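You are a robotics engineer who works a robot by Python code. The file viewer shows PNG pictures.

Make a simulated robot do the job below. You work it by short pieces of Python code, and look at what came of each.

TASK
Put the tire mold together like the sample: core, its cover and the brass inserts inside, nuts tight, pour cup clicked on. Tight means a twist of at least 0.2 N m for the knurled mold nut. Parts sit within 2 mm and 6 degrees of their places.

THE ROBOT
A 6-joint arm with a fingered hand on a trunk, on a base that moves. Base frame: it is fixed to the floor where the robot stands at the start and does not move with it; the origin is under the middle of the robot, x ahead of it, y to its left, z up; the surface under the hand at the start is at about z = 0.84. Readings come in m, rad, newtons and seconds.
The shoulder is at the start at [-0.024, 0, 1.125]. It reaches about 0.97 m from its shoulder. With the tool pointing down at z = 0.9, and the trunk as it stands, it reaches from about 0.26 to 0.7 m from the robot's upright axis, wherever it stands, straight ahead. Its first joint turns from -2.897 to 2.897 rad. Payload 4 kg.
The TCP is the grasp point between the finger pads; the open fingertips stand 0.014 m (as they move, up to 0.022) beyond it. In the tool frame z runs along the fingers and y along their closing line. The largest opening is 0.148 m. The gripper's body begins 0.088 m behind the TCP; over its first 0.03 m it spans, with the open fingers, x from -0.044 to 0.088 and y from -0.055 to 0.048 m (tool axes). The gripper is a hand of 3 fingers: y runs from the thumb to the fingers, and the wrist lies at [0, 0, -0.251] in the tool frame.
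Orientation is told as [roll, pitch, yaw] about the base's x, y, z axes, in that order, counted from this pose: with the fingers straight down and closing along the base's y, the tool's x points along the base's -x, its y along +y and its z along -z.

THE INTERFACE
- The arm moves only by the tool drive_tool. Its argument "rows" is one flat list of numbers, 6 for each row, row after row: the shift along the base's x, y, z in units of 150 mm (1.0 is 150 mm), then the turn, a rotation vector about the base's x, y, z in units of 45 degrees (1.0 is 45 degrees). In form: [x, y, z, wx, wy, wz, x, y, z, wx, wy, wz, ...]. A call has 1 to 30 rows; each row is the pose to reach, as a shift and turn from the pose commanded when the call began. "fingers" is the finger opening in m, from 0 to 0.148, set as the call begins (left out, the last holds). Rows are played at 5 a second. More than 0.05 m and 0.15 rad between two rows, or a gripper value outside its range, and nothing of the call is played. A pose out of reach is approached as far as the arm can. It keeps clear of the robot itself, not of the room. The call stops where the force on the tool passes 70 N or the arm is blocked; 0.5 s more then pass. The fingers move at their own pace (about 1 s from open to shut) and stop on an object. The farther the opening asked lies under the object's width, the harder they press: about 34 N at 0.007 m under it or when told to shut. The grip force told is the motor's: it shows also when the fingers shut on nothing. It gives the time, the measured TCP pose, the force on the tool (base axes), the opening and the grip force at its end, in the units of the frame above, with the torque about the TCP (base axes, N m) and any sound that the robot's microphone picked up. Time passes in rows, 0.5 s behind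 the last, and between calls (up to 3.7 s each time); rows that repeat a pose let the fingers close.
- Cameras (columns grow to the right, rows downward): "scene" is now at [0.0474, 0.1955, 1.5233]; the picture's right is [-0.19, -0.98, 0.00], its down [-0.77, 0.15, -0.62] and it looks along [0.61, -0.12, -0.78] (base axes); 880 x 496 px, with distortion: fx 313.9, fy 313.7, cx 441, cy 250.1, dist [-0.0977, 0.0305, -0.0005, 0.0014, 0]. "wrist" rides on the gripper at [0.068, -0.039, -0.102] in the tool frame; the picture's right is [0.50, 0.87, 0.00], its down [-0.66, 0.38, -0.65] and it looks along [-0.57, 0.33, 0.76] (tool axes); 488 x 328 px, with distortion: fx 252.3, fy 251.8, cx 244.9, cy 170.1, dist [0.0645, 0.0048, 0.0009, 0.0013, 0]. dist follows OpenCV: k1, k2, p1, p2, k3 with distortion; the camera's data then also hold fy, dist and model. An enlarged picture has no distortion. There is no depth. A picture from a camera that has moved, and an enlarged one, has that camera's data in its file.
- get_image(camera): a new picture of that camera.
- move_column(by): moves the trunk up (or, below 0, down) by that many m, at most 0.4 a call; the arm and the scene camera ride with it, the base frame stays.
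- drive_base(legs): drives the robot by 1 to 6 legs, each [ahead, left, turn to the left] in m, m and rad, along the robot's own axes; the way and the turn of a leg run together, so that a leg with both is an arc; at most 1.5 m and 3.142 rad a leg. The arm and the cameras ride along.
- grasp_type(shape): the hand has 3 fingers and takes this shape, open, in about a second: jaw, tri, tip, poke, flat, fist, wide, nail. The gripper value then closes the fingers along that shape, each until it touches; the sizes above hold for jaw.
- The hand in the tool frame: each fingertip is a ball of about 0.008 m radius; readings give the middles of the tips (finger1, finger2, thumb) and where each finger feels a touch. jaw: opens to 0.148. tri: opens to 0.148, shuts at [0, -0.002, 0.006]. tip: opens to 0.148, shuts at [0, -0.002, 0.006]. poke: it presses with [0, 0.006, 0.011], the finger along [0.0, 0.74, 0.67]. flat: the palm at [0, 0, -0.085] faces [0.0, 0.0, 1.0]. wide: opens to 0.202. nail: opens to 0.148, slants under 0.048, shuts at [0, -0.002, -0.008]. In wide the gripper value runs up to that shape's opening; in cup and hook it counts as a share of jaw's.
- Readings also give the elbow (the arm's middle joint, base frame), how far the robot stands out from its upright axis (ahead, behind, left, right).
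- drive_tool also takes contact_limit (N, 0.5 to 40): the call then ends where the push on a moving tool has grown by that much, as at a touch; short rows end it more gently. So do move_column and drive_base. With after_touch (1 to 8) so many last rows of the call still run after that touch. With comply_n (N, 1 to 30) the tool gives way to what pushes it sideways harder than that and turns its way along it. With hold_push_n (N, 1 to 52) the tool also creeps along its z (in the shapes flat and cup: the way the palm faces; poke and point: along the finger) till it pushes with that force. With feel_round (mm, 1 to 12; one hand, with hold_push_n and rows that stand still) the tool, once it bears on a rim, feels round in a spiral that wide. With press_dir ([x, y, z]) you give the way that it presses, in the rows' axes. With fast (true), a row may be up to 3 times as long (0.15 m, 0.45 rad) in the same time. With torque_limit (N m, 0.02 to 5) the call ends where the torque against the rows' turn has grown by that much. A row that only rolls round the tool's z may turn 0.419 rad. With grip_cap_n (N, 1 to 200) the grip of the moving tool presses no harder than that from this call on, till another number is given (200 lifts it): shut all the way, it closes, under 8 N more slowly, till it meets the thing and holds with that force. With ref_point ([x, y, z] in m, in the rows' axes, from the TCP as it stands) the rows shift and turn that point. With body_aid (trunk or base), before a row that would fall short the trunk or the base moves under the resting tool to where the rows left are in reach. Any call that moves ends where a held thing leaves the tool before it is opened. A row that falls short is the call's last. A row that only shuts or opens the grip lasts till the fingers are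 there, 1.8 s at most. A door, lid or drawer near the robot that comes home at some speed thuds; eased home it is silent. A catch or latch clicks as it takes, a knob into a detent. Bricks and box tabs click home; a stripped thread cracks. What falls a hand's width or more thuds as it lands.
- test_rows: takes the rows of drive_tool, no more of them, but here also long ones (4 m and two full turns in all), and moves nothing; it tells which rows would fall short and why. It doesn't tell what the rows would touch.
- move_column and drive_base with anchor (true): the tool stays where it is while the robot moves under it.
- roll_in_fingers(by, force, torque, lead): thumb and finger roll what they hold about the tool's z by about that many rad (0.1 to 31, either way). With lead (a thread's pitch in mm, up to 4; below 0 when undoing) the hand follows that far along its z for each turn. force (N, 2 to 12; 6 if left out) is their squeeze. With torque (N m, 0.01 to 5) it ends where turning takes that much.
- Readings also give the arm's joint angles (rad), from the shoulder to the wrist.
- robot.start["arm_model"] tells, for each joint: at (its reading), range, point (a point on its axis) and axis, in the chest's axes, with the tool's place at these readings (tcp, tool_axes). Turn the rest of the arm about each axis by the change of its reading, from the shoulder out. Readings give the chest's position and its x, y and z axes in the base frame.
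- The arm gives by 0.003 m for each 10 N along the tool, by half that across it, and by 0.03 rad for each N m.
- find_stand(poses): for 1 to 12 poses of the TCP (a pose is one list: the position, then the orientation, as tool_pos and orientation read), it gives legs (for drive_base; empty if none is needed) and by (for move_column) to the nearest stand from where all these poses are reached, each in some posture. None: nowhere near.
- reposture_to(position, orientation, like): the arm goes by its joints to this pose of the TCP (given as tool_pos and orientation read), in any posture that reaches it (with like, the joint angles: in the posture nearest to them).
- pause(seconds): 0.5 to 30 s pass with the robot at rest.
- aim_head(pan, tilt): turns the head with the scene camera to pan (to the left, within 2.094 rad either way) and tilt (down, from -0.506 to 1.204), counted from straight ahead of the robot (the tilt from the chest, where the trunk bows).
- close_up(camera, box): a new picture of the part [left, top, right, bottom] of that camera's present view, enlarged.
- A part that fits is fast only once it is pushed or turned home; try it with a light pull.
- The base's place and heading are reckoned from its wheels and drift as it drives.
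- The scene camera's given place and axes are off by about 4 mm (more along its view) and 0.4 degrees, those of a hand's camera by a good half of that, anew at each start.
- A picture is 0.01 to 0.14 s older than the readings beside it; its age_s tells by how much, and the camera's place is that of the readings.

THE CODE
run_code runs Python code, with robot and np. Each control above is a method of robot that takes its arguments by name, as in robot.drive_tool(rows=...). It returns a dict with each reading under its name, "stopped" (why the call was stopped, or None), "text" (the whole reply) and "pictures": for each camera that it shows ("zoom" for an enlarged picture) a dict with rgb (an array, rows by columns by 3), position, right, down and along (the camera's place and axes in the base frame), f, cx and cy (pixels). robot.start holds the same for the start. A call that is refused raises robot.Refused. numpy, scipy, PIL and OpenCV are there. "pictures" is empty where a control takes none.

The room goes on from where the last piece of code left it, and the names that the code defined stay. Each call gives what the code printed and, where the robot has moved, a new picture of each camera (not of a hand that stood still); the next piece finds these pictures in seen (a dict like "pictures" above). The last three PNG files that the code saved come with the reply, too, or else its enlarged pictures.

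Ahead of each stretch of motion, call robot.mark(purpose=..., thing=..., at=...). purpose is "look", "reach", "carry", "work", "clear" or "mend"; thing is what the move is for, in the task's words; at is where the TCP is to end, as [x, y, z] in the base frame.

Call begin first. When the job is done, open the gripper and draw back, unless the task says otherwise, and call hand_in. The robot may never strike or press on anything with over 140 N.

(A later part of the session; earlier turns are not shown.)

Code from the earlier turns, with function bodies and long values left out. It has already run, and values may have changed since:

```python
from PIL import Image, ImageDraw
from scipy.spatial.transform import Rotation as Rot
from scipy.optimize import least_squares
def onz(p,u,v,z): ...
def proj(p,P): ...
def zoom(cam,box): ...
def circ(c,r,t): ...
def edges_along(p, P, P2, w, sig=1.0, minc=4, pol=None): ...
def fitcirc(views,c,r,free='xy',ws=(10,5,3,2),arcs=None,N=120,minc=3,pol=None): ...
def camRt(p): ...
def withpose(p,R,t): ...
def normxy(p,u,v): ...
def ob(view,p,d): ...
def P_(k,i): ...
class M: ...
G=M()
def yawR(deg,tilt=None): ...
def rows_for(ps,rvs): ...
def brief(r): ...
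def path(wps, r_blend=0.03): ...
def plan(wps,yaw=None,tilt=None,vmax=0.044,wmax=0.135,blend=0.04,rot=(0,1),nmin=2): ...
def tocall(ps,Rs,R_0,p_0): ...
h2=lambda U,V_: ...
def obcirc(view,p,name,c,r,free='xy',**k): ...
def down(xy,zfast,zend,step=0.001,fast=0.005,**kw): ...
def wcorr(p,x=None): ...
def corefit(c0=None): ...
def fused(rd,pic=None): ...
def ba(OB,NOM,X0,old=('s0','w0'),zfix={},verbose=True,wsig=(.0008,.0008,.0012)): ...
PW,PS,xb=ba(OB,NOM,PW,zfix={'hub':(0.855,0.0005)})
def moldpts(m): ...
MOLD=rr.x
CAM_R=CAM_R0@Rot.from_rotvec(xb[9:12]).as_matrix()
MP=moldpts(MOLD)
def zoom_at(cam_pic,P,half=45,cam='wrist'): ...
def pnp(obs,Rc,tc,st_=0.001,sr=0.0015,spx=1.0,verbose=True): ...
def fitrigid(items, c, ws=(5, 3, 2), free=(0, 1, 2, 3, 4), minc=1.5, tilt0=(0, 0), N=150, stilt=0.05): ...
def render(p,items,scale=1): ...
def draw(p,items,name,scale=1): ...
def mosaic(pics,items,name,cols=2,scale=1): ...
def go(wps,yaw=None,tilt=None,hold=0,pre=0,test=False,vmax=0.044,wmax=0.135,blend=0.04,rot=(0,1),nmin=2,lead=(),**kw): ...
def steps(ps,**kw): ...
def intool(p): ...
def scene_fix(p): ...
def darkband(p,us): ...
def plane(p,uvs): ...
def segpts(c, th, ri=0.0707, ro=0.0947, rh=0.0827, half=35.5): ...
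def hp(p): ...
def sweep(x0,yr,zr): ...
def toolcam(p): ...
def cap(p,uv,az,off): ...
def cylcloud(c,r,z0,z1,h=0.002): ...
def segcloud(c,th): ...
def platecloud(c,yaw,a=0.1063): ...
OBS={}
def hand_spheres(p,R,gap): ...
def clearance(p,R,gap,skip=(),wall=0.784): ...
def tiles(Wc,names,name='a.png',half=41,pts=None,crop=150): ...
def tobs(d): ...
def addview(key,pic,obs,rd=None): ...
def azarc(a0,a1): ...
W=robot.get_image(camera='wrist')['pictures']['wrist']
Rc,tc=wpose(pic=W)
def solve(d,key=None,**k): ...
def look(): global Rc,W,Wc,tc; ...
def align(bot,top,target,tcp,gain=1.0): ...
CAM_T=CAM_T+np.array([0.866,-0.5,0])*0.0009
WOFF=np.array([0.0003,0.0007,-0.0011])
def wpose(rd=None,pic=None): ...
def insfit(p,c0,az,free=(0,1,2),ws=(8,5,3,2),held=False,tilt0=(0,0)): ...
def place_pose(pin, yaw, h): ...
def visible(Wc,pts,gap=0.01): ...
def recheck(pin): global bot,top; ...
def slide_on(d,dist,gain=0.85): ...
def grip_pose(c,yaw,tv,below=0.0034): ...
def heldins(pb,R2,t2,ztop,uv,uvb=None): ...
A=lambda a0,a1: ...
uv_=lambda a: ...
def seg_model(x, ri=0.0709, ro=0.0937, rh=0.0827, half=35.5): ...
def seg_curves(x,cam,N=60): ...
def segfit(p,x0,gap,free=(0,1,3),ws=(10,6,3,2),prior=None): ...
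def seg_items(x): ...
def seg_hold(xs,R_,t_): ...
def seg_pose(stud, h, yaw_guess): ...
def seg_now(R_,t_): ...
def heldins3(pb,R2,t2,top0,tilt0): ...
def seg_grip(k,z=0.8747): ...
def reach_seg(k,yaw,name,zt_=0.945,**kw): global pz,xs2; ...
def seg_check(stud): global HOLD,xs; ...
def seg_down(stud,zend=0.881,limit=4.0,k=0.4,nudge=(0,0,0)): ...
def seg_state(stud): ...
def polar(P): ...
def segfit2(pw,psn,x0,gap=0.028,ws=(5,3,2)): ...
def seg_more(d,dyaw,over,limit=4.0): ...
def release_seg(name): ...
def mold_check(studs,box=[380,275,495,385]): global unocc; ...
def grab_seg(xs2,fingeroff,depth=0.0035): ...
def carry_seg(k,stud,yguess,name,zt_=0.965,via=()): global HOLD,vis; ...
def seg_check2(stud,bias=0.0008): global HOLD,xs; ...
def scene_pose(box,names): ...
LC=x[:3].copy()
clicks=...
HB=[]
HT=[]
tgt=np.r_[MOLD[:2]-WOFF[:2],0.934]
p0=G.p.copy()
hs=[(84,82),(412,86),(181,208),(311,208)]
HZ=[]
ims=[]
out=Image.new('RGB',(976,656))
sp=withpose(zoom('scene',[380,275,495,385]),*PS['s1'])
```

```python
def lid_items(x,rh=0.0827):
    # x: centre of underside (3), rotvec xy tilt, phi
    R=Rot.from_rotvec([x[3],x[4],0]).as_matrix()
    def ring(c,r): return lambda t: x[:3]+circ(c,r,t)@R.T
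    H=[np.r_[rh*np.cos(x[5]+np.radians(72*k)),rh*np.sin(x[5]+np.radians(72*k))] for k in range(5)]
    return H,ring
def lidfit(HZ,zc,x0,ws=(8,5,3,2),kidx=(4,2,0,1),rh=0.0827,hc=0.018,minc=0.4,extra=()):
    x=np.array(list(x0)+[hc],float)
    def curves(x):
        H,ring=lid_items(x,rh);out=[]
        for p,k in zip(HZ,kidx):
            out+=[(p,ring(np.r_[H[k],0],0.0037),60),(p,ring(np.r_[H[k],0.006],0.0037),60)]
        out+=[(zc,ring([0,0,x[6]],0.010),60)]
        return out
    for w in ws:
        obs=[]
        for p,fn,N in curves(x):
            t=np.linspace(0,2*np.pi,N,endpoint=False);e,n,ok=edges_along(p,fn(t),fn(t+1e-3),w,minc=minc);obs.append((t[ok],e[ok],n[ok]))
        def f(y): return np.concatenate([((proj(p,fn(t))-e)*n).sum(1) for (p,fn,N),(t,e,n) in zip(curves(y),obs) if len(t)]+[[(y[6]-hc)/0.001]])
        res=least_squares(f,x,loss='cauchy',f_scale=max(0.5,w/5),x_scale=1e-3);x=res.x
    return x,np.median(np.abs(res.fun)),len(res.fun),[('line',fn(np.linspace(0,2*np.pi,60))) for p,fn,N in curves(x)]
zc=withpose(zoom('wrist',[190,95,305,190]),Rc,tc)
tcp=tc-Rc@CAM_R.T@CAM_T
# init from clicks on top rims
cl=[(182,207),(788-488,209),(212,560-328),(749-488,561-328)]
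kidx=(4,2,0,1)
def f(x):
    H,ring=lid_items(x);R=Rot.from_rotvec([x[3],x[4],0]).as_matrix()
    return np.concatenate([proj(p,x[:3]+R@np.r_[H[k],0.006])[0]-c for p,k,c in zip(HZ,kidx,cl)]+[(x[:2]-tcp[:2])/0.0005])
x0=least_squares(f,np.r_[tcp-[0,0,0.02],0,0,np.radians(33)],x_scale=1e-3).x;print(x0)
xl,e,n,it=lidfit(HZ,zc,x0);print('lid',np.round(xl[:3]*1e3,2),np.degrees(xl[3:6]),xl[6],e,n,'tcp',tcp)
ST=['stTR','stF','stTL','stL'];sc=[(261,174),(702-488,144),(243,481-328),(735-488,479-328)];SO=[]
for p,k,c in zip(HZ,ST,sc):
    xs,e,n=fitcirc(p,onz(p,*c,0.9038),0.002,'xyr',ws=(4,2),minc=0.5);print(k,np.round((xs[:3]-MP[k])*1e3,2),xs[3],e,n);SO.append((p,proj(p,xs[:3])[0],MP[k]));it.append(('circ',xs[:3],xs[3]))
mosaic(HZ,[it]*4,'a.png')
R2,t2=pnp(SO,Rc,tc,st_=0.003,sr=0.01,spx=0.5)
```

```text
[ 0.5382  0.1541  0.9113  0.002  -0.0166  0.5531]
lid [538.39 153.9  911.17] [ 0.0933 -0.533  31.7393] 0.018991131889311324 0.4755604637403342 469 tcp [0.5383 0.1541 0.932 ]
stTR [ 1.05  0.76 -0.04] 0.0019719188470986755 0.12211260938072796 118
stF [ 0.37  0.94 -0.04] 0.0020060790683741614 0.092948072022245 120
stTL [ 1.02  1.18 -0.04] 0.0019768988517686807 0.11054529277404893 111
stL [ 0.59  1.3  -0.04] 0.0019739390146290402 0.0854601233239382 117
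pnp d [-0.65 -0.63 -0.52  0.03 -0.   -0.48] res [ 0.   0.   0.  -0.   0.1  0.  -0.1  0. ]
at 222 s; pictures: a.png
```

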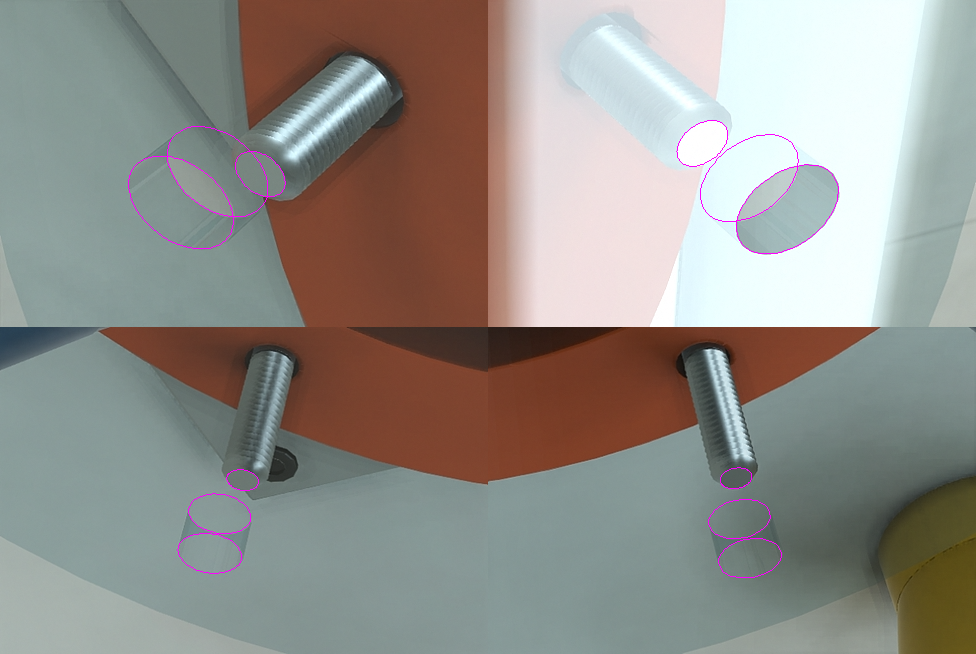

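```python
def lidcheck(x0,sc=None):
    global HZ,xl,R2,t2
    look();tcp=tc-Rc@CAM_R.T@CAM_T
    HZ=[withpose(zoom('wrist',[u-41,v-28,u+41,v+27]),Rc,tc) for u,v in [(82,86),(414,88),(181,211),(313,211)]]
    zc=withpose(zoom('wrist',[190,95,305,190]),Rc,tc)
    xl,e,n,it=lidfit(HZ,zc,x0(tcp),hc=0.019);print('lid raw',np.round(xl[:3]*1e3,2),np.degrees(xl[3:6]),xl[6],e,n,'tcp',tcp)
    SO=[]
    for j,(p,k) in enumerate(zip(HZ,ST)):
        xs,e,n=fitcirc(p,MP[k]+[0.0006,0.0008,0] if sc is None else onz(p,*sc[j],0.9038),0.002,'xy',ws=(8,4,2) if sc is None else (4,2),minc=0.5);print(k,np.round((xs[:3]-MP[k])*1e3,2),round(e,2),n);SO.append((p,proj(p,xs[:3])[0],MP[k]));it.append(('circ',xs[:3],xs[3]))
    mosaic(HZ,[it]*4,'a.png')
    R2,t2=pnp(SO,Rc,tc,st_=0.003,sr=0.01,spx=0.5)
    dR=R2@Rc.T;c=t2+dR@(xl[:3]-tc);rv=Rot.from_matrix(dR).as_rotvec()
    print('lid-mold mm',np.round((c-np.r_[MOLD[:2],0.9038])*1e3,2),'tilt deg',np.round(np.degrees(xl[3:5]+rv[:2]),2),'phi err deg',round(np.degrees(xl[5]+rv[2])-33.05,2))
    return c
rel=xl[:3]-tcp
r=go([G.p+[0.0006,0.0006,-0.0048]],yaw=40.35,tilt=[0,np.radians(0.4),0],nmin=4,hold=1)
c=lidcheck(lambda tcp:np.r_[tcp+rel,0.0016,-0.002,np.radians(33.05)])
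```

```text
t 222.7 pos [0.5395, 0.1535, 0.9294] ori [0.004, 0.003, 0.701] F [-0.9, -0.6, -2.3] T [0.0, 0.04, 0.01] gap 0.0268 grip 15.9 stop None
    fingertips: [[0.0193, 0.01, 0.0053], [-0.0179, 0.0095, 0.0044], [-0.0004, -0.02, 0.0052]] | touch: [[0.0143, 0.0072, 0.0046], [-0.0135, 0.0075, 0.0051], [0.0002, -0.0153, 0.005]] | joint angles: [-0.405, 0.29, 0.0, 2.173, -0.093, 0.562, -1.792] | joints allow a turn about the tool's z of: [4.712, -1.222]
    cmd [0.5391 0.1542 0.9292] 40.35 n 5 fused-cmd mm [-0.  -0.6 -0.2]
lid raw [539.29 153.69 906.58] [ 0.1147 -0.1307 33.1802] 0.019095461423942764 0.6389607771191974 313 tcp [0.5394 0.154  0.9275]
stTR [0.54 0.5  0.  ] 0.34 118
stF [0.13 0.7  0.  ] 0.15 120
stTL [0.53 0.69 0.  ] 0.19 104
stL [0.34 0.94 0.  ] 0.18 113
pnp d [-0.61 -0.37 -0.35 -0.4  -1.72 -0.48] res [-0. -0. -0.  0.  0.  0.  0. -0.]
lid-mold mm [ 0.08 -1.05  2.44] tilt deg [ 0.09 -0.23] phi err deg 0.1
at 223 s; pictures: scene, wrist, a.png
```

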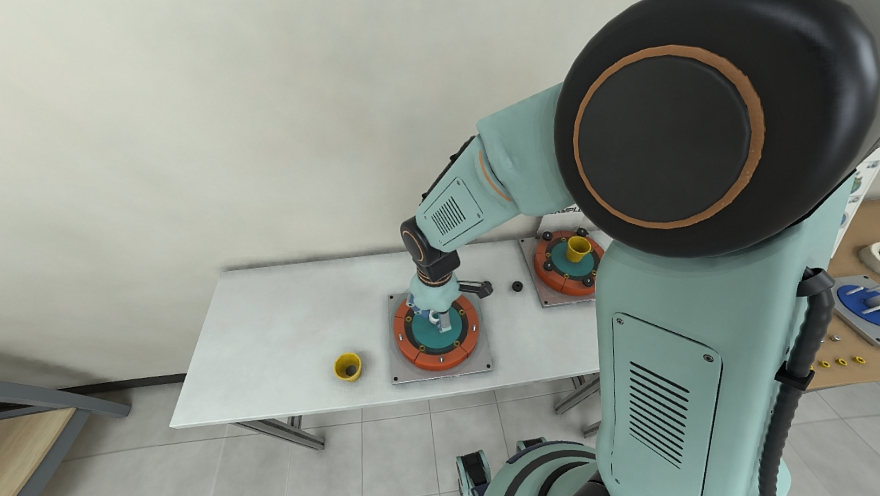

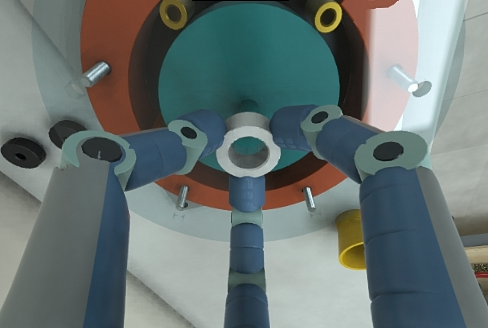

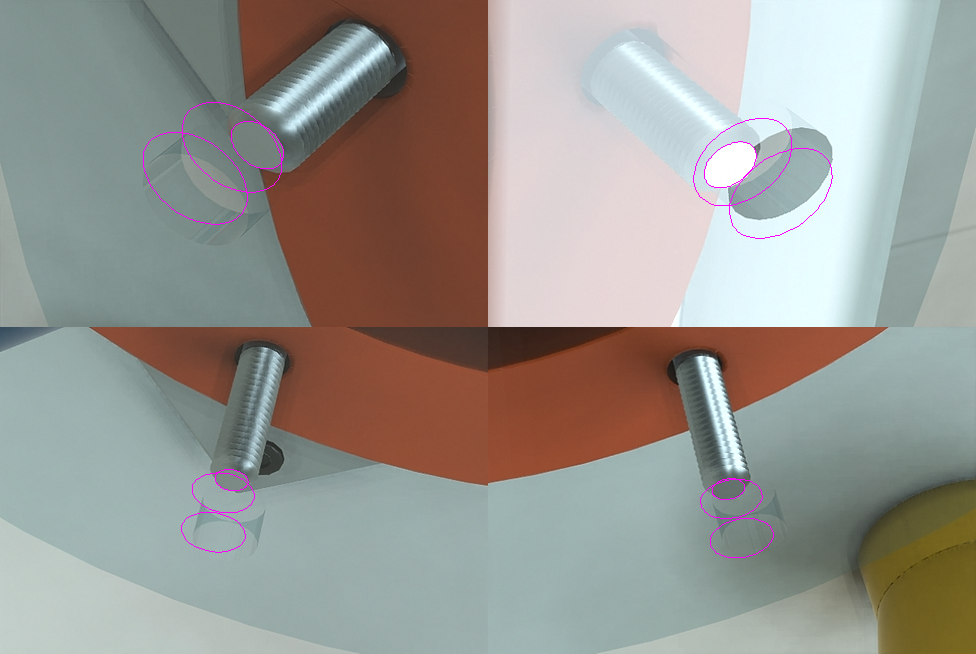

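```python
def lidinit(cl):
    tcp=tc-Rc@CAM_R.T@CAM_T
    def f(x):
        H,ring=lid_items(x);R=Rot.from_rotvec([x[3],x[4],0]).as_matrix()
        return np.concatenate([proj(p,x[:3]+R@np.r_[H[k],0.006])[0]-c for p,k,c in zip(HZ,kidx,cl)]+[(x[:2]-tcp[:2])/0.0005])
    return least_squares(f,np.r_[tcp-[0,0,0.02],0,0,np.radians(33)],x_scale=1e-3).x
x0=lidinit([(197,199),(782-488,173),(225,540-328),(753-488,535-328)]);print(x0)
c=lidcheck(lambda tcp:x0)
```

```text
[ 0.5394  0.1536  0.9066  0.0041 -0.0035  0.5997]
lid raw [539.33 153.71 906.68] [ 0.1863 -0.4482 34.2719] 0.01900829949788653 0.4418091075730895 462 tcp [0.5394 0.154  0.9275]
stTR [0.54 0.5  0.  ] 0.35 118
stF [0.13 0.69 0.  ] 0.13 120
stTL [0.53 0.68 0.  ] 0.22 103
stL [0.34 0.93 0.  ] 0.19 113
pnp d [-0.61 -0.37 -0.35 -0.4  -1.7  -0.47] res [-0.  -0.  -0.   0.   0.1  0.   0.  -0. ]
lid-mold mm [ 0.13 -1.03  2.55] tilt deg [ 0.16 -0.55] phi err deg 1.2
at 223 s; pictures: a.png
```

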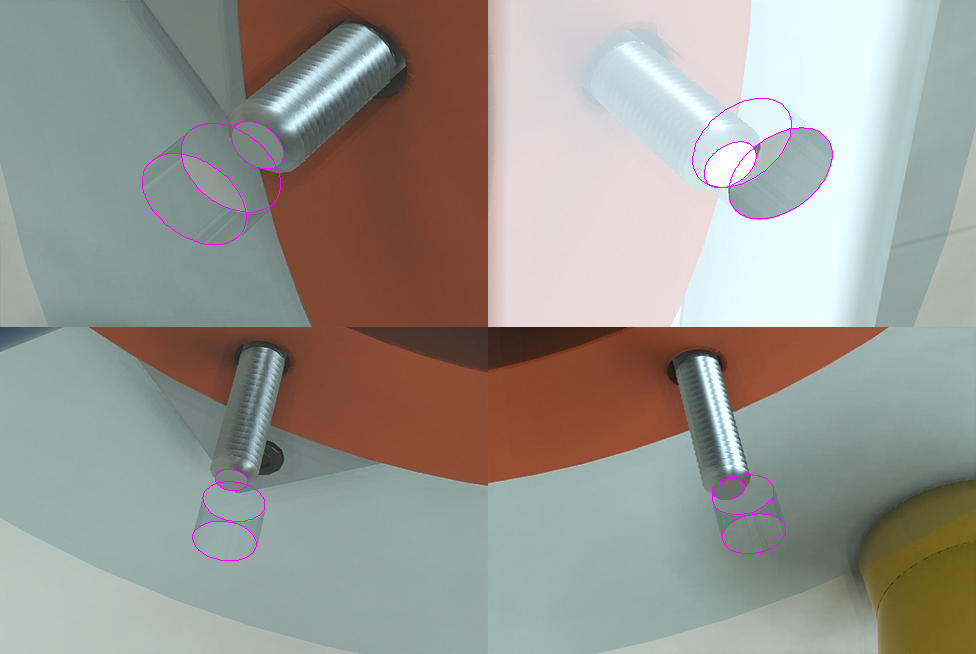

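```python
rel=xl[:3]-(tc-Rc@CAM_R.T@CAM_T);xl0=xl.copy()
r=go([G.p+[0.0,0.0008,-0.001]],yaw=39.2,tilt=[0,np.radians(0.6),0],nmin=4,hold=3)
def lidcheck2():
    global HZ,xl,R2,t2
    look();tcp=tc-Rc@CAM_R.T@CAM_T
    HZ=[withpose(zoom('wrist',[u-41,v-28,u+41,v+27]),Rc,tc) for u,v in [(82,86),(414,88),(181,211),(313,211)]]
    zc=withpose(zoom('wrist',[190,95,305,190]),Rc,tc);best=[]
    for ph in np.arange(31,35.1,0.5):
        x,e,n,it=lidfit(HZ,zc,np.r_[tcp+rel,xl0[3:5],np.radians(ph)],hc=0.019,ws=(8,5,3));best.append((e/n,ph,x))
    x=min(best,key=lambda b:b[0])[2]
    return lidcheck(lambda tcp:x[:6])
c=lidcheck2()
```

```text
t 224.2 pos [0.5407, 0.1538, 0.9285] ori [0.009, 0.005, 0.685] F [0.5, 0.3, -1.7] T [0.0, 0.02, 0.0] gap 0.0268 grip 15.2 stop None
    mean force: [0.1, -0.14, -1.77] | fingertips: [[0.0184, 0.0113, 0.0064], [-0.0179, 0.0095, 0.0044], [-0.0004, -0.02, 0.0052]] | touch: [[0.0141, 0.0091, 0.0059], [-0.0126, 0.007, 0.0041], [0.0006, -0.0145, 0.0054]] | joint angles: [-0.405, 0.293, 0.0, 2.168, -0.086, 0.567, -1.784] | joints allow a turn about the tool's z of: [4.712, -1.222]
    cmd [0.5391 0.155  0.9282] 39.2 n 7 fused-cmd mm [ 0.7 -0.7  0.3]
lid raw [539.54 154.6  906.4 ] [ 0.1933 -0.1258 32.2138] 0.018993089135358614 0.4595691830452707 461 tcp [0.5396 0.1548 0.9272]
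stTR [1.13 0.66 0.  ] 0.3 114
stF [0.28 0.96 0.  ] 0.12 120
stTL [1.13 1.21 0.  ] 0.2 107
stL [0.62 1.45 0.  ] 0.16 117
pnp d [-0.75 -0.47 -0.68 -0.38 -0.64 -0.46] res [ 0.  0.  0. -0. -0.  0. -0. -0.]
lid-mold mm [ 0.06 -0.23  1.91] tilt deg [ 0.17 -0.16] phi err deg -0.86
at 224 s; pictures: scene, wrist, a.png
```

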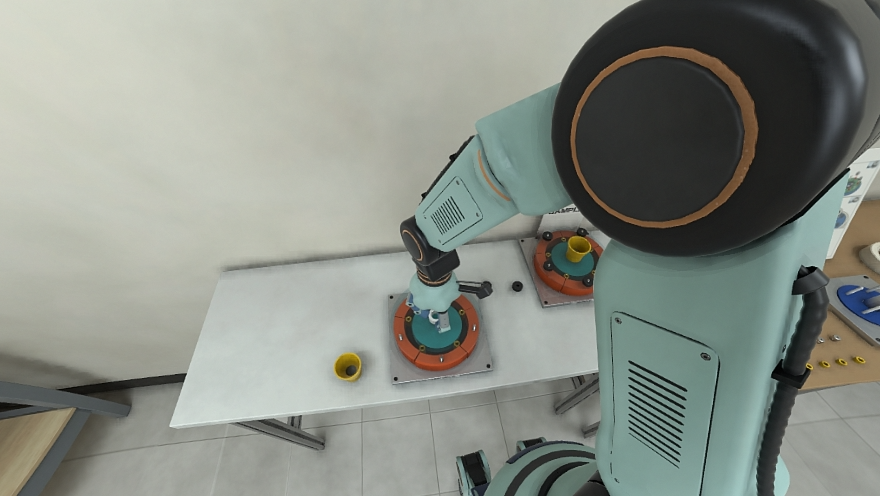

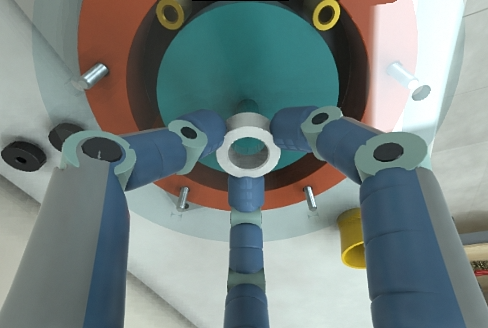

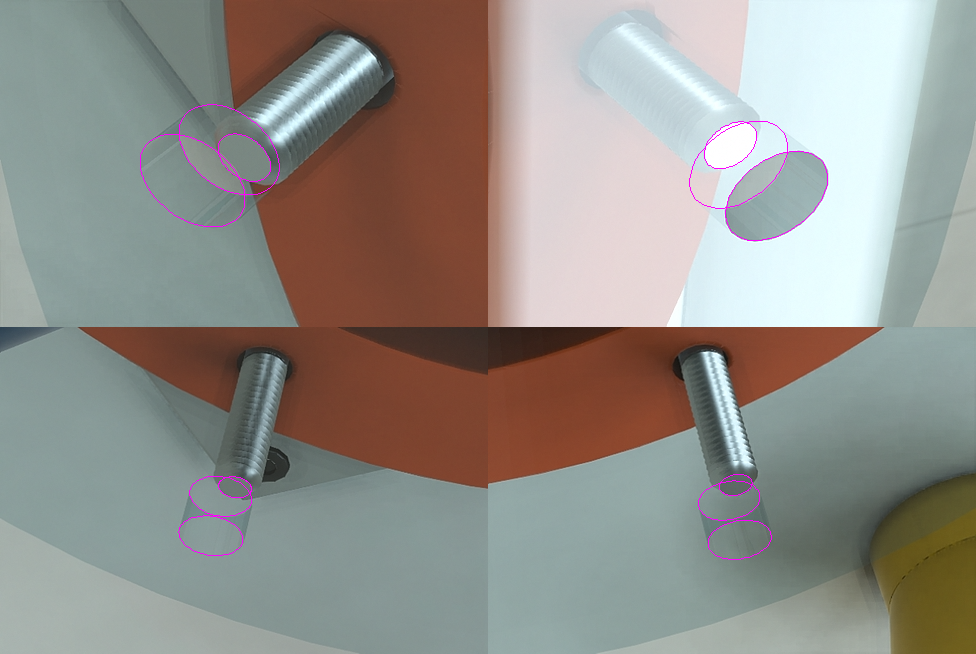

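```python
p0=G.p.copy();R_0=yawR(G.yaw,G.tilt)
zs=[0.9274,0.9266,0.9258,0.925,0.924,0.9225,0.920,0.917,0.914,0.911,0.9085,0.907,0.906,0.9052,0.9045,0.9038,0.9032]
ys=[39.35,39.5,39.6]+[39.6]*(len(zs)-3)
rows=tocall([np.r_[p0[:2],z_] for z_ in zs],[yawR(y_,G.tilt) for y_ in ys],R_0,p0)
r=robot.drive_tool(rows=rows,contact_limit=4);G.last=r;brief(r);G.yaw=39.6;G.p=np.r_[p0[:2],fused(r)[0][2] if r['stopped'] else zs[-1]];print(G.p)
c=lidcheck2()
```

```text
t 228.3 pos [0.5388, 0.1543, 0.9048] ori [0.007, 0.005, 0.685] F [-0.5, -0.6, 0.2] T [0.02, -0.01, 0.02] gap 0.0264 grip 16.1 stop stopped in row 17: the force on the tool changed by as much as was asked; the commanded pose now lies on the row's line, as far along as the tool got
    fingertips: [[0.016, 0.0082, 0.0036], [-0.0146, 0.0085, 0.0036], [-0.0001, -0.0185, 0.0047]] | touch: [[0.0136, 0.0069, 0.0042], [-0.0128, 0.0061, 0.0044], [0.0, -0.0164, 0.0038]] | joint angles: [-0.403, 0.347, 0.0, 2.176, -0.096, 0.504, -1.775] | joints allow a turn about the tool's z of: [4.712, -1.222] | stopped in row 17: the force on the tool changed by as much as was asked; the commanded pose now lies on the row's line, as far along as the tool got
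[0.5391 0.155  0.905 ]
lid raw [540.33 155.22 883.19] [ 0.6294  0.2848 33.6762] 0.019034286989973646 0.5137669215890042 358 tcp [0.5397 0.1556 0.9038]
stTR [0.72 1.32 0.  ] 0.63 52
stF [0.73 1.4  0.  ] 0.17 120
stTL [1.75 1.78 0.  ] 0.15 62
stL [0.31 0.55 0.  ] 0.87 67
pnp d [ 2.46 -2.38 -0.17  5.96 16.75  9.99] res [-1.1 -1.   0.  -0.3  4.9  0.7 -3.2  1.3]
lid-mold mm [  1.26  -0.52 -20.76] tilt deg [0.97 1.24] phi err deg 1.2
at 228 s; pictures: scene, wrist, a.png
```

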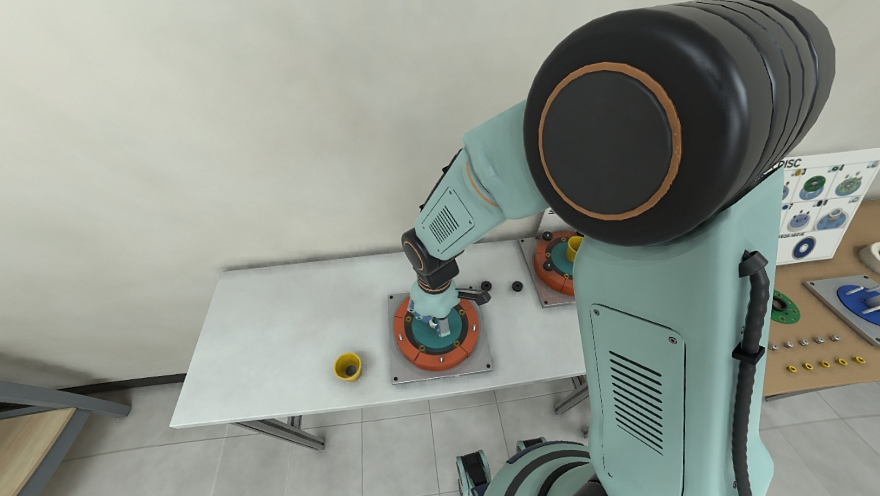

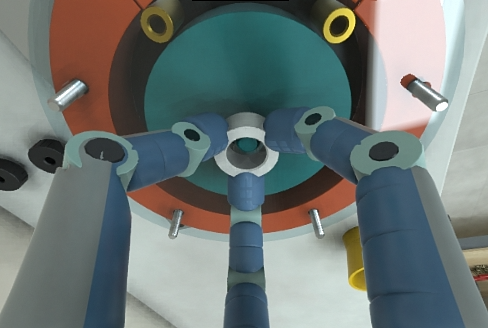

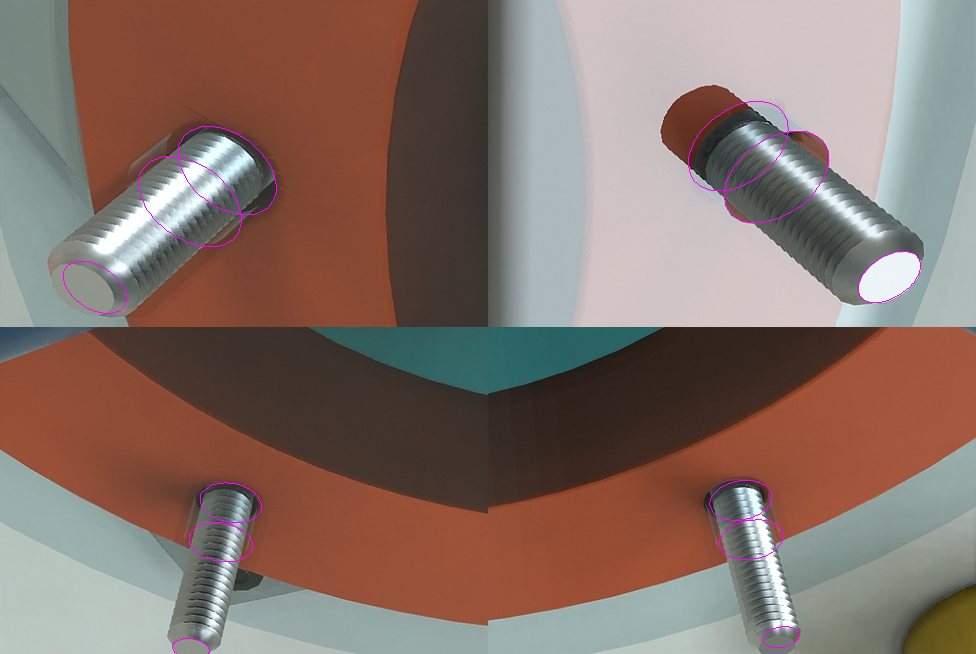

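```python
print({k:(len(v),np.round(v.mean(0),3),round(v[:,2].max(),4)) for k,v in OBS.items()})
print({k:np.round(v,4) for k,v in PW.items() if k.startswith('nut') or k.startswith('q')})
S=robot.get_image(camera='scene')['pictures']['scene']
z1=zoom('scene',[470,262,552,308])
Image.fromarray(z1['rgb']).save('a.png')
z2=withpose(zoom('wrist',[0,135,82,190]),Rc,tc);Image.fromarray(z2['rgb']).resize((976,654),Image.BICUBIC).save('b.png')
```

```text
{'nut1': (296, array([0.736, 0.145, 0.849]), np.float64(0.853)), 'nut2': (296, array([0.688, 0.144, 0.849]), np.float64(0.853)), 'nut3': (296, array([0.631, 0.011, 0.849]), np.float64(0.853)), 'nut4': (296, array([ 0.616, -0.066,  0.849]), np.float64(0.853)), 'nut5': (296, array([ 0.559, -0.38 ,  0.849]), np.float64(0.853)), 'studs': (840, array([0.539, 0.154, 0.879]), np.float64(0.904)), 'plate': (5041, array([0.537, 0.153, 0.851]), np.float64(0.851)), 'splate': (5041, array([ 0.649, -0.223,  0.851]), np.float64(0.851)), 'sample': (4347, array([ 0.65 , -0.222,  0.892]), np.float64(0.94)), 'cover': (2086, array([0.539, 0.155, 0.874]), np.float64(0.8806)), 'cup': (1626, array([0.481, 0.349, 0.867]), np.float64(0.8833)), 'ipL': (209, array([0.561, 0.213, 0.87 ]), np.float64(0.882)), 'ipT': (209, array([0.602, 0.151, 0.87 ]), np.float64(0.882)), 'ipR': (209, array([0.555, 0.094, 0.87 ]), np.float64(0.882)), 'ipFL': (209, array([0.49 , 0.194, 0.87 ]), np.float64(0.882)), 'sign': (1720, array([ 0.738, -0.232,  0.934]), np.float64(1.018)), 'gTR': (1544, array([0.598, 0.107, 0.873]), np.float64(0.8827)), 'ipFR': (209, array([0.486, 0.12 , 0.87 ]), np.float64(0.882)), 'gstR': (1544, array([0.512, 0.083, 0.873]), np.float64(0.8827)), 'gstF': (1544, array([0.463, 0.158, 0.873]), np.float64(0.8827)), 'gstL': (1544, array([0.519, 0.228, 0.873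]), np.float64(0.8827)), 'gstTL': (1544, array([0.603, 0.196, 0.873]), np.float64(0.8827))}
{'nut1': array([0.7363, 0.1451, 0.8528]), 'nut2': array([0.6885, 0.1443, 0.8528]), 'nut3': array([0.6314, 0.0111, 0.8528]), 'nut4': array([ 0.6158, -0.0661,  0.8528]), 'nut5': array([ 0.5589, -0.3796,  0.8528]), 'qBL': array([ 0.5571, -0.118 ,  0.8515]), 'qBR': array([ 0.5471, -0.3153,  0.8515]), 'qTL': array([ 0.7533, -0.1285,  0.8515])}
at 228 s; pictures: a.png, b.png
```

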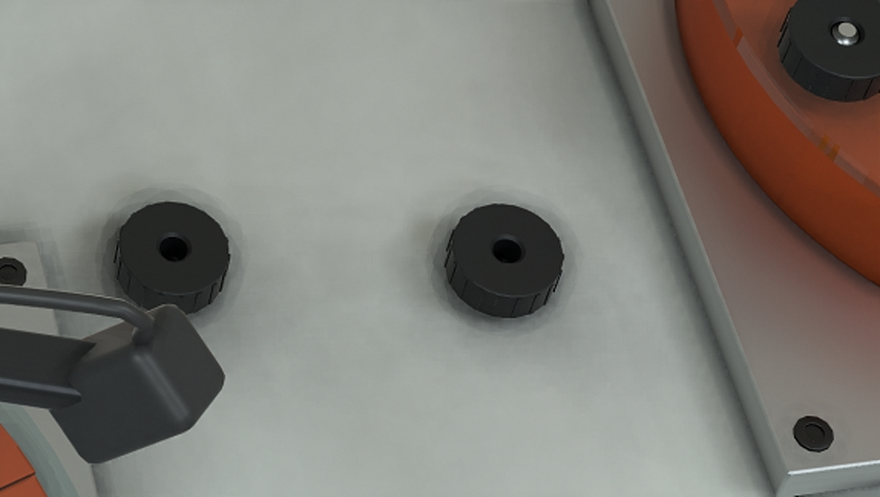

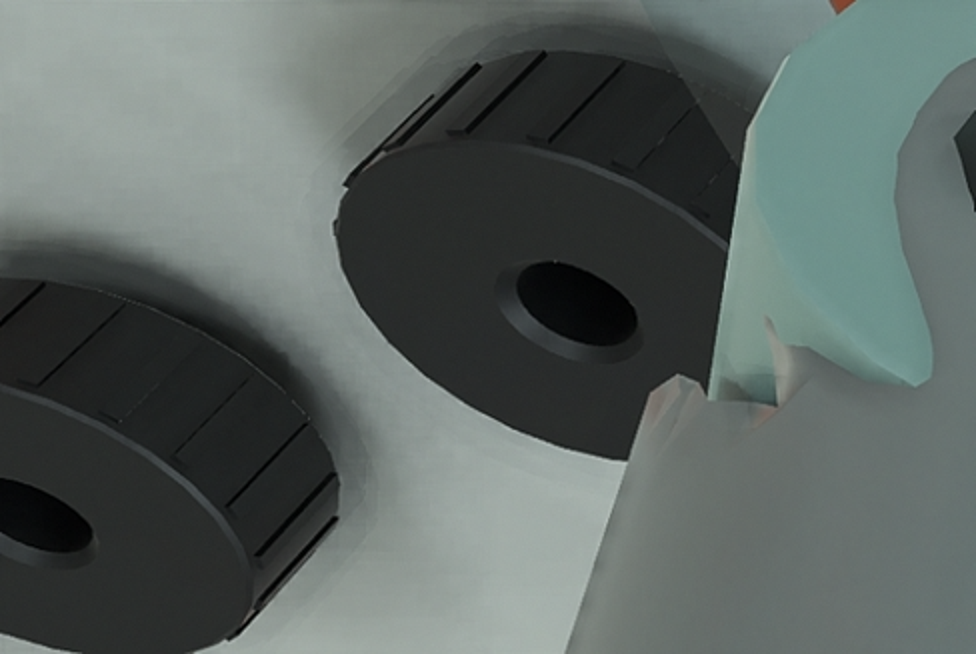

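```python
def cyl(c,r,z0,z1,top=True,ds=0.003):
    P=[]
    for z_ in np.arange(z0,z1+1e-6,ds):
        t=np.linspace(0,2*np.pi,max(8,int(2*np.pi*r/ds)),endpoint=False);P.append(np.c_[c[0]+r*np.cos(t),c[1]+r*np.sin(t),0*t+z_])
    if top:
        for rr in np.arange(0,r+1e-6,ds):
            t=np.linspace(0,2*np.pi,max(3,int(2*np.pi*rr/ds)),endpoint=False);P.append(np.c_[c[0]+rr*np.cos(t),c[1]+rr*np.sin(t),0*t+z1])
    return np.vstack(P)
OBS['lid']=np.vstack([cyl(MOLD,0.0965,0.8527,0.8887),cyl(MOLD,0.016,0.8897,0.9017)])
for nm in ['nut1','nut2','nut3','nut4','nut5']:
    print(nm)
    for yw in range(-60,61,10):
        cl=clearance(PW[nm]+[0,0,0.004],yawR(yw),0.034,skip=(nm,));print('  ',yw,[(round(a*1e3,1),b) for a,b in cl])
x=fitcirc(z2,onz(z2,285,150,0.8528),0.0135,'xyr',ws=(10,5,3),arcs=[[(-40,110),(140,230)]],minc=1);print(x)
xb=fitcirc(z2,onz(z2,287,152,0.8523),0.003,'xyr',ws=(5,3),minc=1);print(xb)
c=x[0][:3]
draw(z2,[('circ',c,x[0][3]),('circ',c-[0,0,0.009],x[0][3]),('circ',c-[0,0,0.0126],x[0][3]),('circ',xb[0][:3],xb[0][3])],'a.png',2)
```

```text
nut1
   -60 [(-4.7, 'wall'), (1.6, 'nut2')]
   -50 [(-8.3, 'wall'), (6.7, 'nut2')]
   -40 [(-10.2, 'wall'), (12.0, 'nut2')]
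   -30 [(-10.6, 'wall'), (17.4, 'nut2')]
   -20 [(-9.3, 'wall'), (13.1, 'nut2')]
   -10 [(-6.4, 'wall'), (7.7, 'nut2')]
   0 [(-2.0, 'wall'), (2.6, 'nut2')]
   10 [(-1.8, 'nut2'), (3.2, 'wall')]
   20 [(-4.7, 'nut2'), (3.2, 'wall')]
   30 [(-5.9, 'nut2'), (3.2, 'wall')]
   40 [(-5.1, 'nut2'), (3.2, 'wall')]
   50 [(-2.5, 'nut2'), (0.2, 'wall')]
   60 [(-4.7, 'wall'), (1.6, 'nut2')]
nut2
   -60 [(2.6, 'nut1'), (3.9, 'lid')]
   -50 [(-1.8, 'nut1'), (10.8, 'lid')]
   -40 [(-4.7, 'nut1'), (16.3, 'plate')]
   -30 [(-5.9, 'nut1'), (18.1, 'plate')]
   -20 [(-5.1, 'nut1'), (12.6, 'lid')]
   -10 [(-2.5, 'nut1'), (5.4, 'lid')]
   0 [(-0.4, 'lid'), (1.6, 'nut1')]
   10 [(-4.2, 'lid'), (0.4, 'gstTL')]
   20 [(-5.8, 'lid'), (-1.7, 'gstTL')]
   30 [(-6.2, 'lid'), (-1.9, 'gTR')]
   40 [(-4.8, 'lid'), (-0.3, 'gTR')]
   50 [(-1.5, 'lid'), (3.2, 'gTR')]
   60 [(2.6, 'nut1'), (3.9, 'lid')]
nut3
   -60 [(-6.2, 'plate'), (22.1, 'lid')]
   -50 [(-5.6, 'plate'), (16.5, 'lid')]
   -40 [(-4.6, 'plate'), (12.8, 'lid')]
   -30 [(-2.7, 'plate'), (11.2, 'lid')]
   -20 [(0.0, 'plate'), (11.6, 'lid')]
   -10 [(3.4, 'plate'), (14.1, 'lid')]
   0 [(7.6, 'plate'), (18.7, 'lid')]
   10 [(11.1, 'plate'), (23.9, 'nut4')]
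   20 [(6.2, 'plate'), (28.3, 'nut4')]
   30 [(1.2, 'plate'), (33.5, 'nut4')]
   40 [(-3.5, 'plate'), (37.3, 'lid')]
   50 [(-6.1, 'plate'), (29.1, 'lid')]
   60 [(-6.2, 'plate'), (22.1, 'lid')]
nut4
   -60 [(20.9, 'nut3'), (21.8, 'splate')]
   -50 [(17.4, 'splate'), (23.9, 'nut3')]
   -40 [(13.8, 'splate'), (26.2, 'sample')]
   -30 [(11.0, 'splate'), (18.3, 'sample')]
   -20 [(9.0, 'splate'), (11.4, 'sample')]
   -10 [(6.1, 'sample'), (8.0, 'splate')]
   0 [(0.3, 'sample'), (7.8, 'splate')]
   10 [(-2.0, 'sample'), (8.5, 'splate')]
   20 [(0.6, 'sample'), (10.1, 'splate')]
   30 [(4.0, 'sample'), (12.6, 'splate')]
   40 [(8.6, 'sample'), (15.8, 'splate')]
   50 [(14.7, 'sample'), (19.7, 'nut3')]
   60 [(20.9, 'nut3'), (21.8, 'splate')]
nut5
   -60 [(12.7, 'splate'), (30.8, 'sample')]
   -50 [(13.4, 'splate'), (37.5, 'sample')]
   -40 [(15.0, 'splate'), (45.4, 'sample')]
   -30 [(17.6, 'splate'), (54.0, 'sample')]
   -20 [(21.0, 'splate'), (45.2, 'sample')]
   -10 [(25.5, 'splate'), (37.3, 'sample')]
   0 [(27.2, 'splate'), (30.2, 'sample')]
   10 [(22.7, 'splate'), (24.8, 'sample')]
   20 [(18.9, 'splate'), (22.3, 'sample')]
   30 [(16.0, 'splate'), (21.3, 'sample')]
   40 [(13.9, 'splate'), (22.4, 'sample')]
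   50 [(12.8, 'splate'), (25.6, 'sample')]
   60 [(12.7, 'splate'), (30.8, 'sample')]
(array([0.6891, 0.1456, 0.8528, 0.0129]), 0.1585306026143821, 52)
(array([0.6891, 0.1456, 0.8523, 0.0033]), 0.1405573310145095, 120)
at 228 s; pictures: a.png
```

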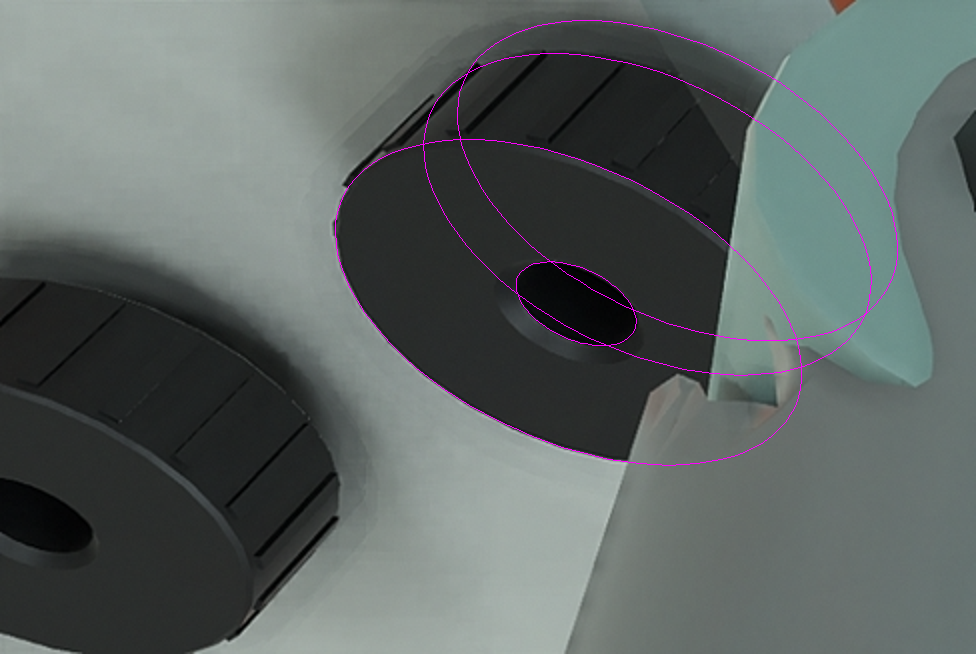

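```python
def pathclear(wps,yaw,gap,skip=(),**k):
    ps,Rs,_,_=plan(wps,yaw,k.get('tilt'),0.01,0.03,k.get('blend',0.04),k.get('rot',(0,1)))
    c=[(clearance(p+WOFF,R,gap,skip)[0],i) for i,(p,R) in enumerate(zip(ps,Rs))];m=min(c);print('min clearance',round(m[0][0]*1e3,1),m[0][1],np.round(ps[m[1]],3),'of',len(ps));return c
n2=np.array([0.6885,0.1447,0.8528])
tg=np.r_[n2[:2]-WOFF[:2],0.873]
p0=G.p.copy()
wps=[p0+[0,0,0.034],np.r_[tg[:2],0.937],tg]
c=pathclear(wps,60,0.032,blend=0.03,rot=(0.1,0.7));print([(round(a[0]*1e3),a[1]) for a,i in c][::2])
robot.mark(purpose='clear',thing='clear lid',at=[float(p0[0]),float(p0[1]),0.935])
r=steps([p0,p0],fingers=0.032)
robot.mark(purpose='reach',thing='knurled mold nut',at=[float(tg[0]),float(tg[1]),0.858])
r=go(wps,yaw=60,tilt=[0,0,0],blend=0.03,rot=(0.1,0.7),vmax=0.032,hold=1)
look()
```

```text
min clearance 0.1 lid [0.539 0.155 0.906] of 31
[(0, 'lid'), (0, 'lid'), (6, 'lid'), (16, 'lid'), (21, 'lid'), (21, 'lid'), (24, 'studs'), (28, 'studs'), (33, 'lid'), (33, 'lid'), (33, 'lid'), (27, 'lid'), (18, 'lid'), (13, 'lid'), (10, 'nut2'), (8, 'nut2')]
t 229.3 pos [0.5388, 0.1544, 0.9049] ori [0.009, 0.005, 0.685] F [0.3, 0.3, 0.0] T [-0.01, 0.02, -0.01] gap 0.0306 grip 0.0 stop None
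    mean force: [0.06, -0.41, 0.77] | fingertips: [[0.0191, 0.0094, 0.0033], [-0.0171, 0.01, 0.0038], [0.0001, -0.0208, 0.0053]] | joint angles: [-0.403, 0.347, 0.0, 2.176, -0.094, 0.504, -1.775] | joints allow a turn about the tool's z of: [4.712, -1.222]
    cmd [0.5391 0.155  0.905 ] 39.6 fused-cmd mm [-0.3 -0.1  0.1]
t 231.8 pos [0.688, 0.1432, 0.8738] ori [-0.002, 0.001, 1.046] F [0.2, 0.2, 0.4] T [0.02, 0.02, 0.03] gap 0.031 grip 0.0 stop None
    fingertips: [[0.0201, 0.0122, 0.0062], [-0.0212, 0.0117, 0.0061], [0.0002, -0.0235, 0.006]] | joint angles: [-0.276, 0.644, 0.0, 1.686, -0.059, 0.686, -2.297] | joints allow a turn about the tool's z of: [5.236, -0.698]
    cmd [0.6882 0.144  0.873 ] 60 n 11 fused-cmd mm [-0.8 -0.4  0. ]
at 232 s; pictures: scene, wrist
```

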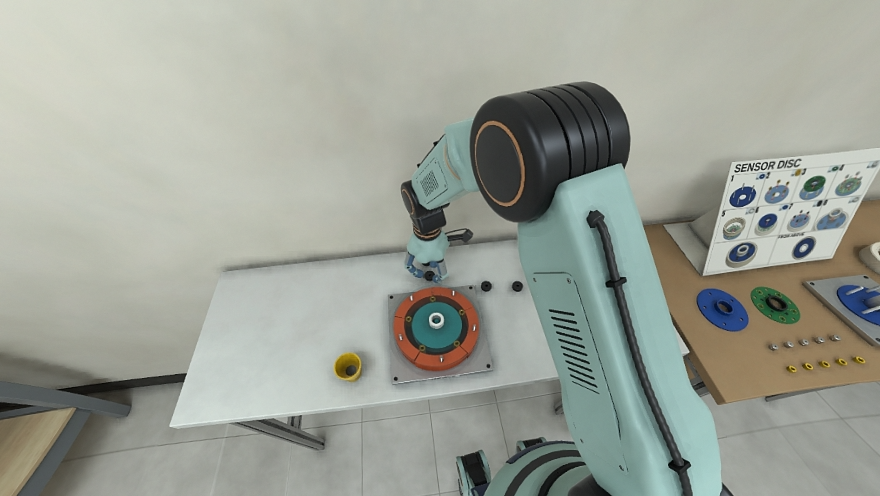

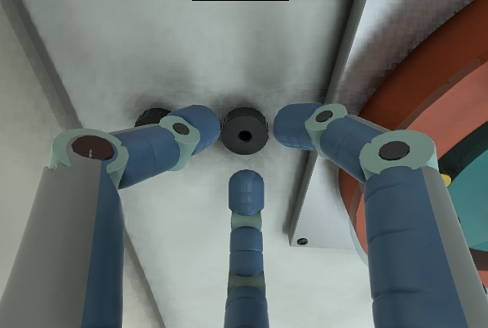

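```python
sp=scene_pose([380,275,495,385],['sBL','sBR','sTR','sTL'])
it=[('circ',MP[k],0.002) for k in MP if k.startswith('st')]+[('circ',MP[k],0.006) for k in MP if k.startswith('ip')]+[('circ',np.r_[MOLD[:2],0.8887],0.0965)]
col=fitcirc(sp,np.r_[MOLD[:2],0.9017],0.010,'xy',ws=(5,3,2));print('collar',col);it.append(('circ',col[0][:3],0.016))
draw(sp,it,'b.png',1.6)
def nutfit(c,box=[190,95,305,190],free=(0,1,2),name='a.png',arcs=None):
    z=withpose(zoom('wrist',box),Rc,tc);tcp=tc-Rc@CAM_R.T@CAM_T
    x,e,n,L=fitrigid([(z,-0.0005,0.013,arcs or azarc(100,260)),(z,-0.0008,0.0033,azarc(60,300)),(z,-0.0095,0.013,azarc(-60,60))],c,ws=(10,6,3,2),free=free,minc=1)
    draw(z,L,name,1.5);print('nut',np.round(x[:3]*1e3,1),'tilt',np.round(np.degrees(x[3:]),1),round(e,2),n,'nut-tcp',np.round((x[:3]-tcp)*1e3,2));return x,tcp
x,tcp=nutfit(n2)
```

```text
pnp d [-0.15 -0.01  0.11  0.    0.01 -0.01] res [-0.2  0.   0.3  0.2  0.1  0.1 -0.2 -0.4]
collar (array([0.5397, 0.1539, 0.9017, 0.01  ]), 0.06484850250229626, 120)
nut [689.6 145.7 852.5] tilt [0. 0.] 0.21 213 nut-tcp [  1.78   1.09 -19.12]
at 232 s; pictures: b.png, a.png
```

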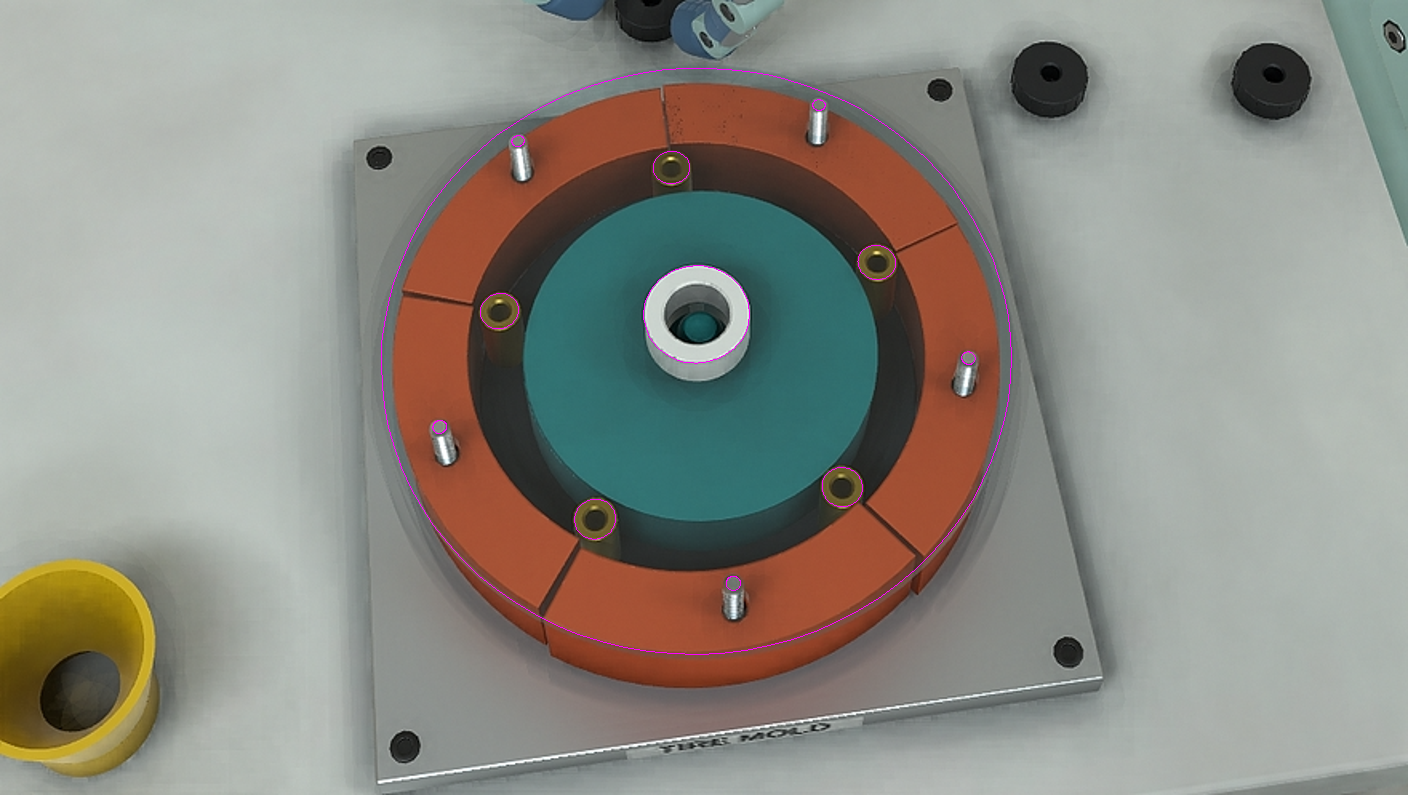

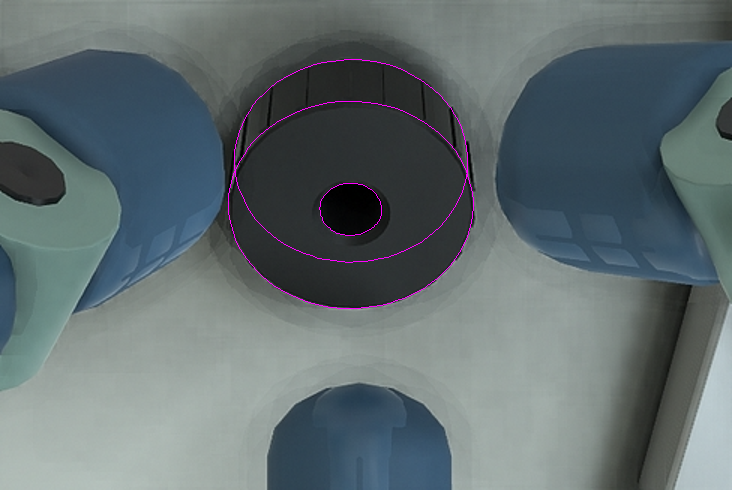

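```python
MP['collar']=col[0][:3].copy()
def picknut(x,tcp,depth=0.0037,cap=10):
    he=(tcp-WOFF-G.p)
    xy=G.p[:2]+(x[:2]-tcp[:2])+0.5*he[:2];zend=G.p[2]+(x[2]-tcp[2])+depth+0.5*he[2]
    r=down(xy,zend+0.002,zend,contact_limit=2.5)
    if r['stopped']:
        print('touch at',(G.p[2]-zend)*1e3)
        if G.p[2]-zend>0.0015: return None
        G.p[2]+=0.0006
    r=steps([G.p]*3,fingers=0.0,grip_cap_n=cap)
    look();return r
r=picknut(x,tcp)
x,tcp=nutfit(x[:3],arcs=azarc(100,150)+azarc(210,260))
```

```text
t 233.2 pos [0.6914, 0.144, 0.8577] ori [-0.002, 0.001, 1.046] F [0.9, 0.1, -0.2] T [0.02, 0.01, 0.0] gap 0.031 grip 0.1 stop None
    fingertips: [[0.0201, 0.0122, 0.0062], [-0.0212, 0.0117, 0.0061], [0.0002, -0.0235, 0.006]] | joint angles: [-0.274, 0.679, 0.0, 1.674, -0.061, 0.663, -2.297] | joints allow a turn about the tool's z of: [5.236, -0.698]
    cmd [0.6896 0.1451 0.8574] 60 fused-cmd mm [ 0.8 -1.  -0.4]
t 234.6 pos [0.6912, 0.144, 0.8577] ori [-0.002, 0.001, 1.046] F [0.1, -0.7, -0.6] T [-0.02, 0.02, 0.01] gap 0.022 grip 9.9 stop None
    mean force: [-0.21, -0.06, 0.31] | fingertips: [[0.0165, 0.0086, 0.0054], [-0.0153, 0.0092, 0.0049], [0.0005, -0.018, 0.0061]] | touch: [[0.0126, 0.0057, 0.0058], [-0.0109, 0.007, 0.005], [-0.0009, -0.013, 0.0055]] | joint angles: [-0.274, 0.679, 0.0, 1.674, -0.061, 0.663, -2.297] | joints allow a turn about the tool's z of: [5.236, -0.698]
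    cmd [0.6896 0.1451 0.8574] 60 fused-cmd mm [ 0.7 -1.  -0.3]
nut [691.3 144.8 853.8] tilt [0. 0.] 0.19 176 nut-tcp [ 0.96 -0.   -2.24]
at 235 s; pictures: scene, wrist, a.png
```

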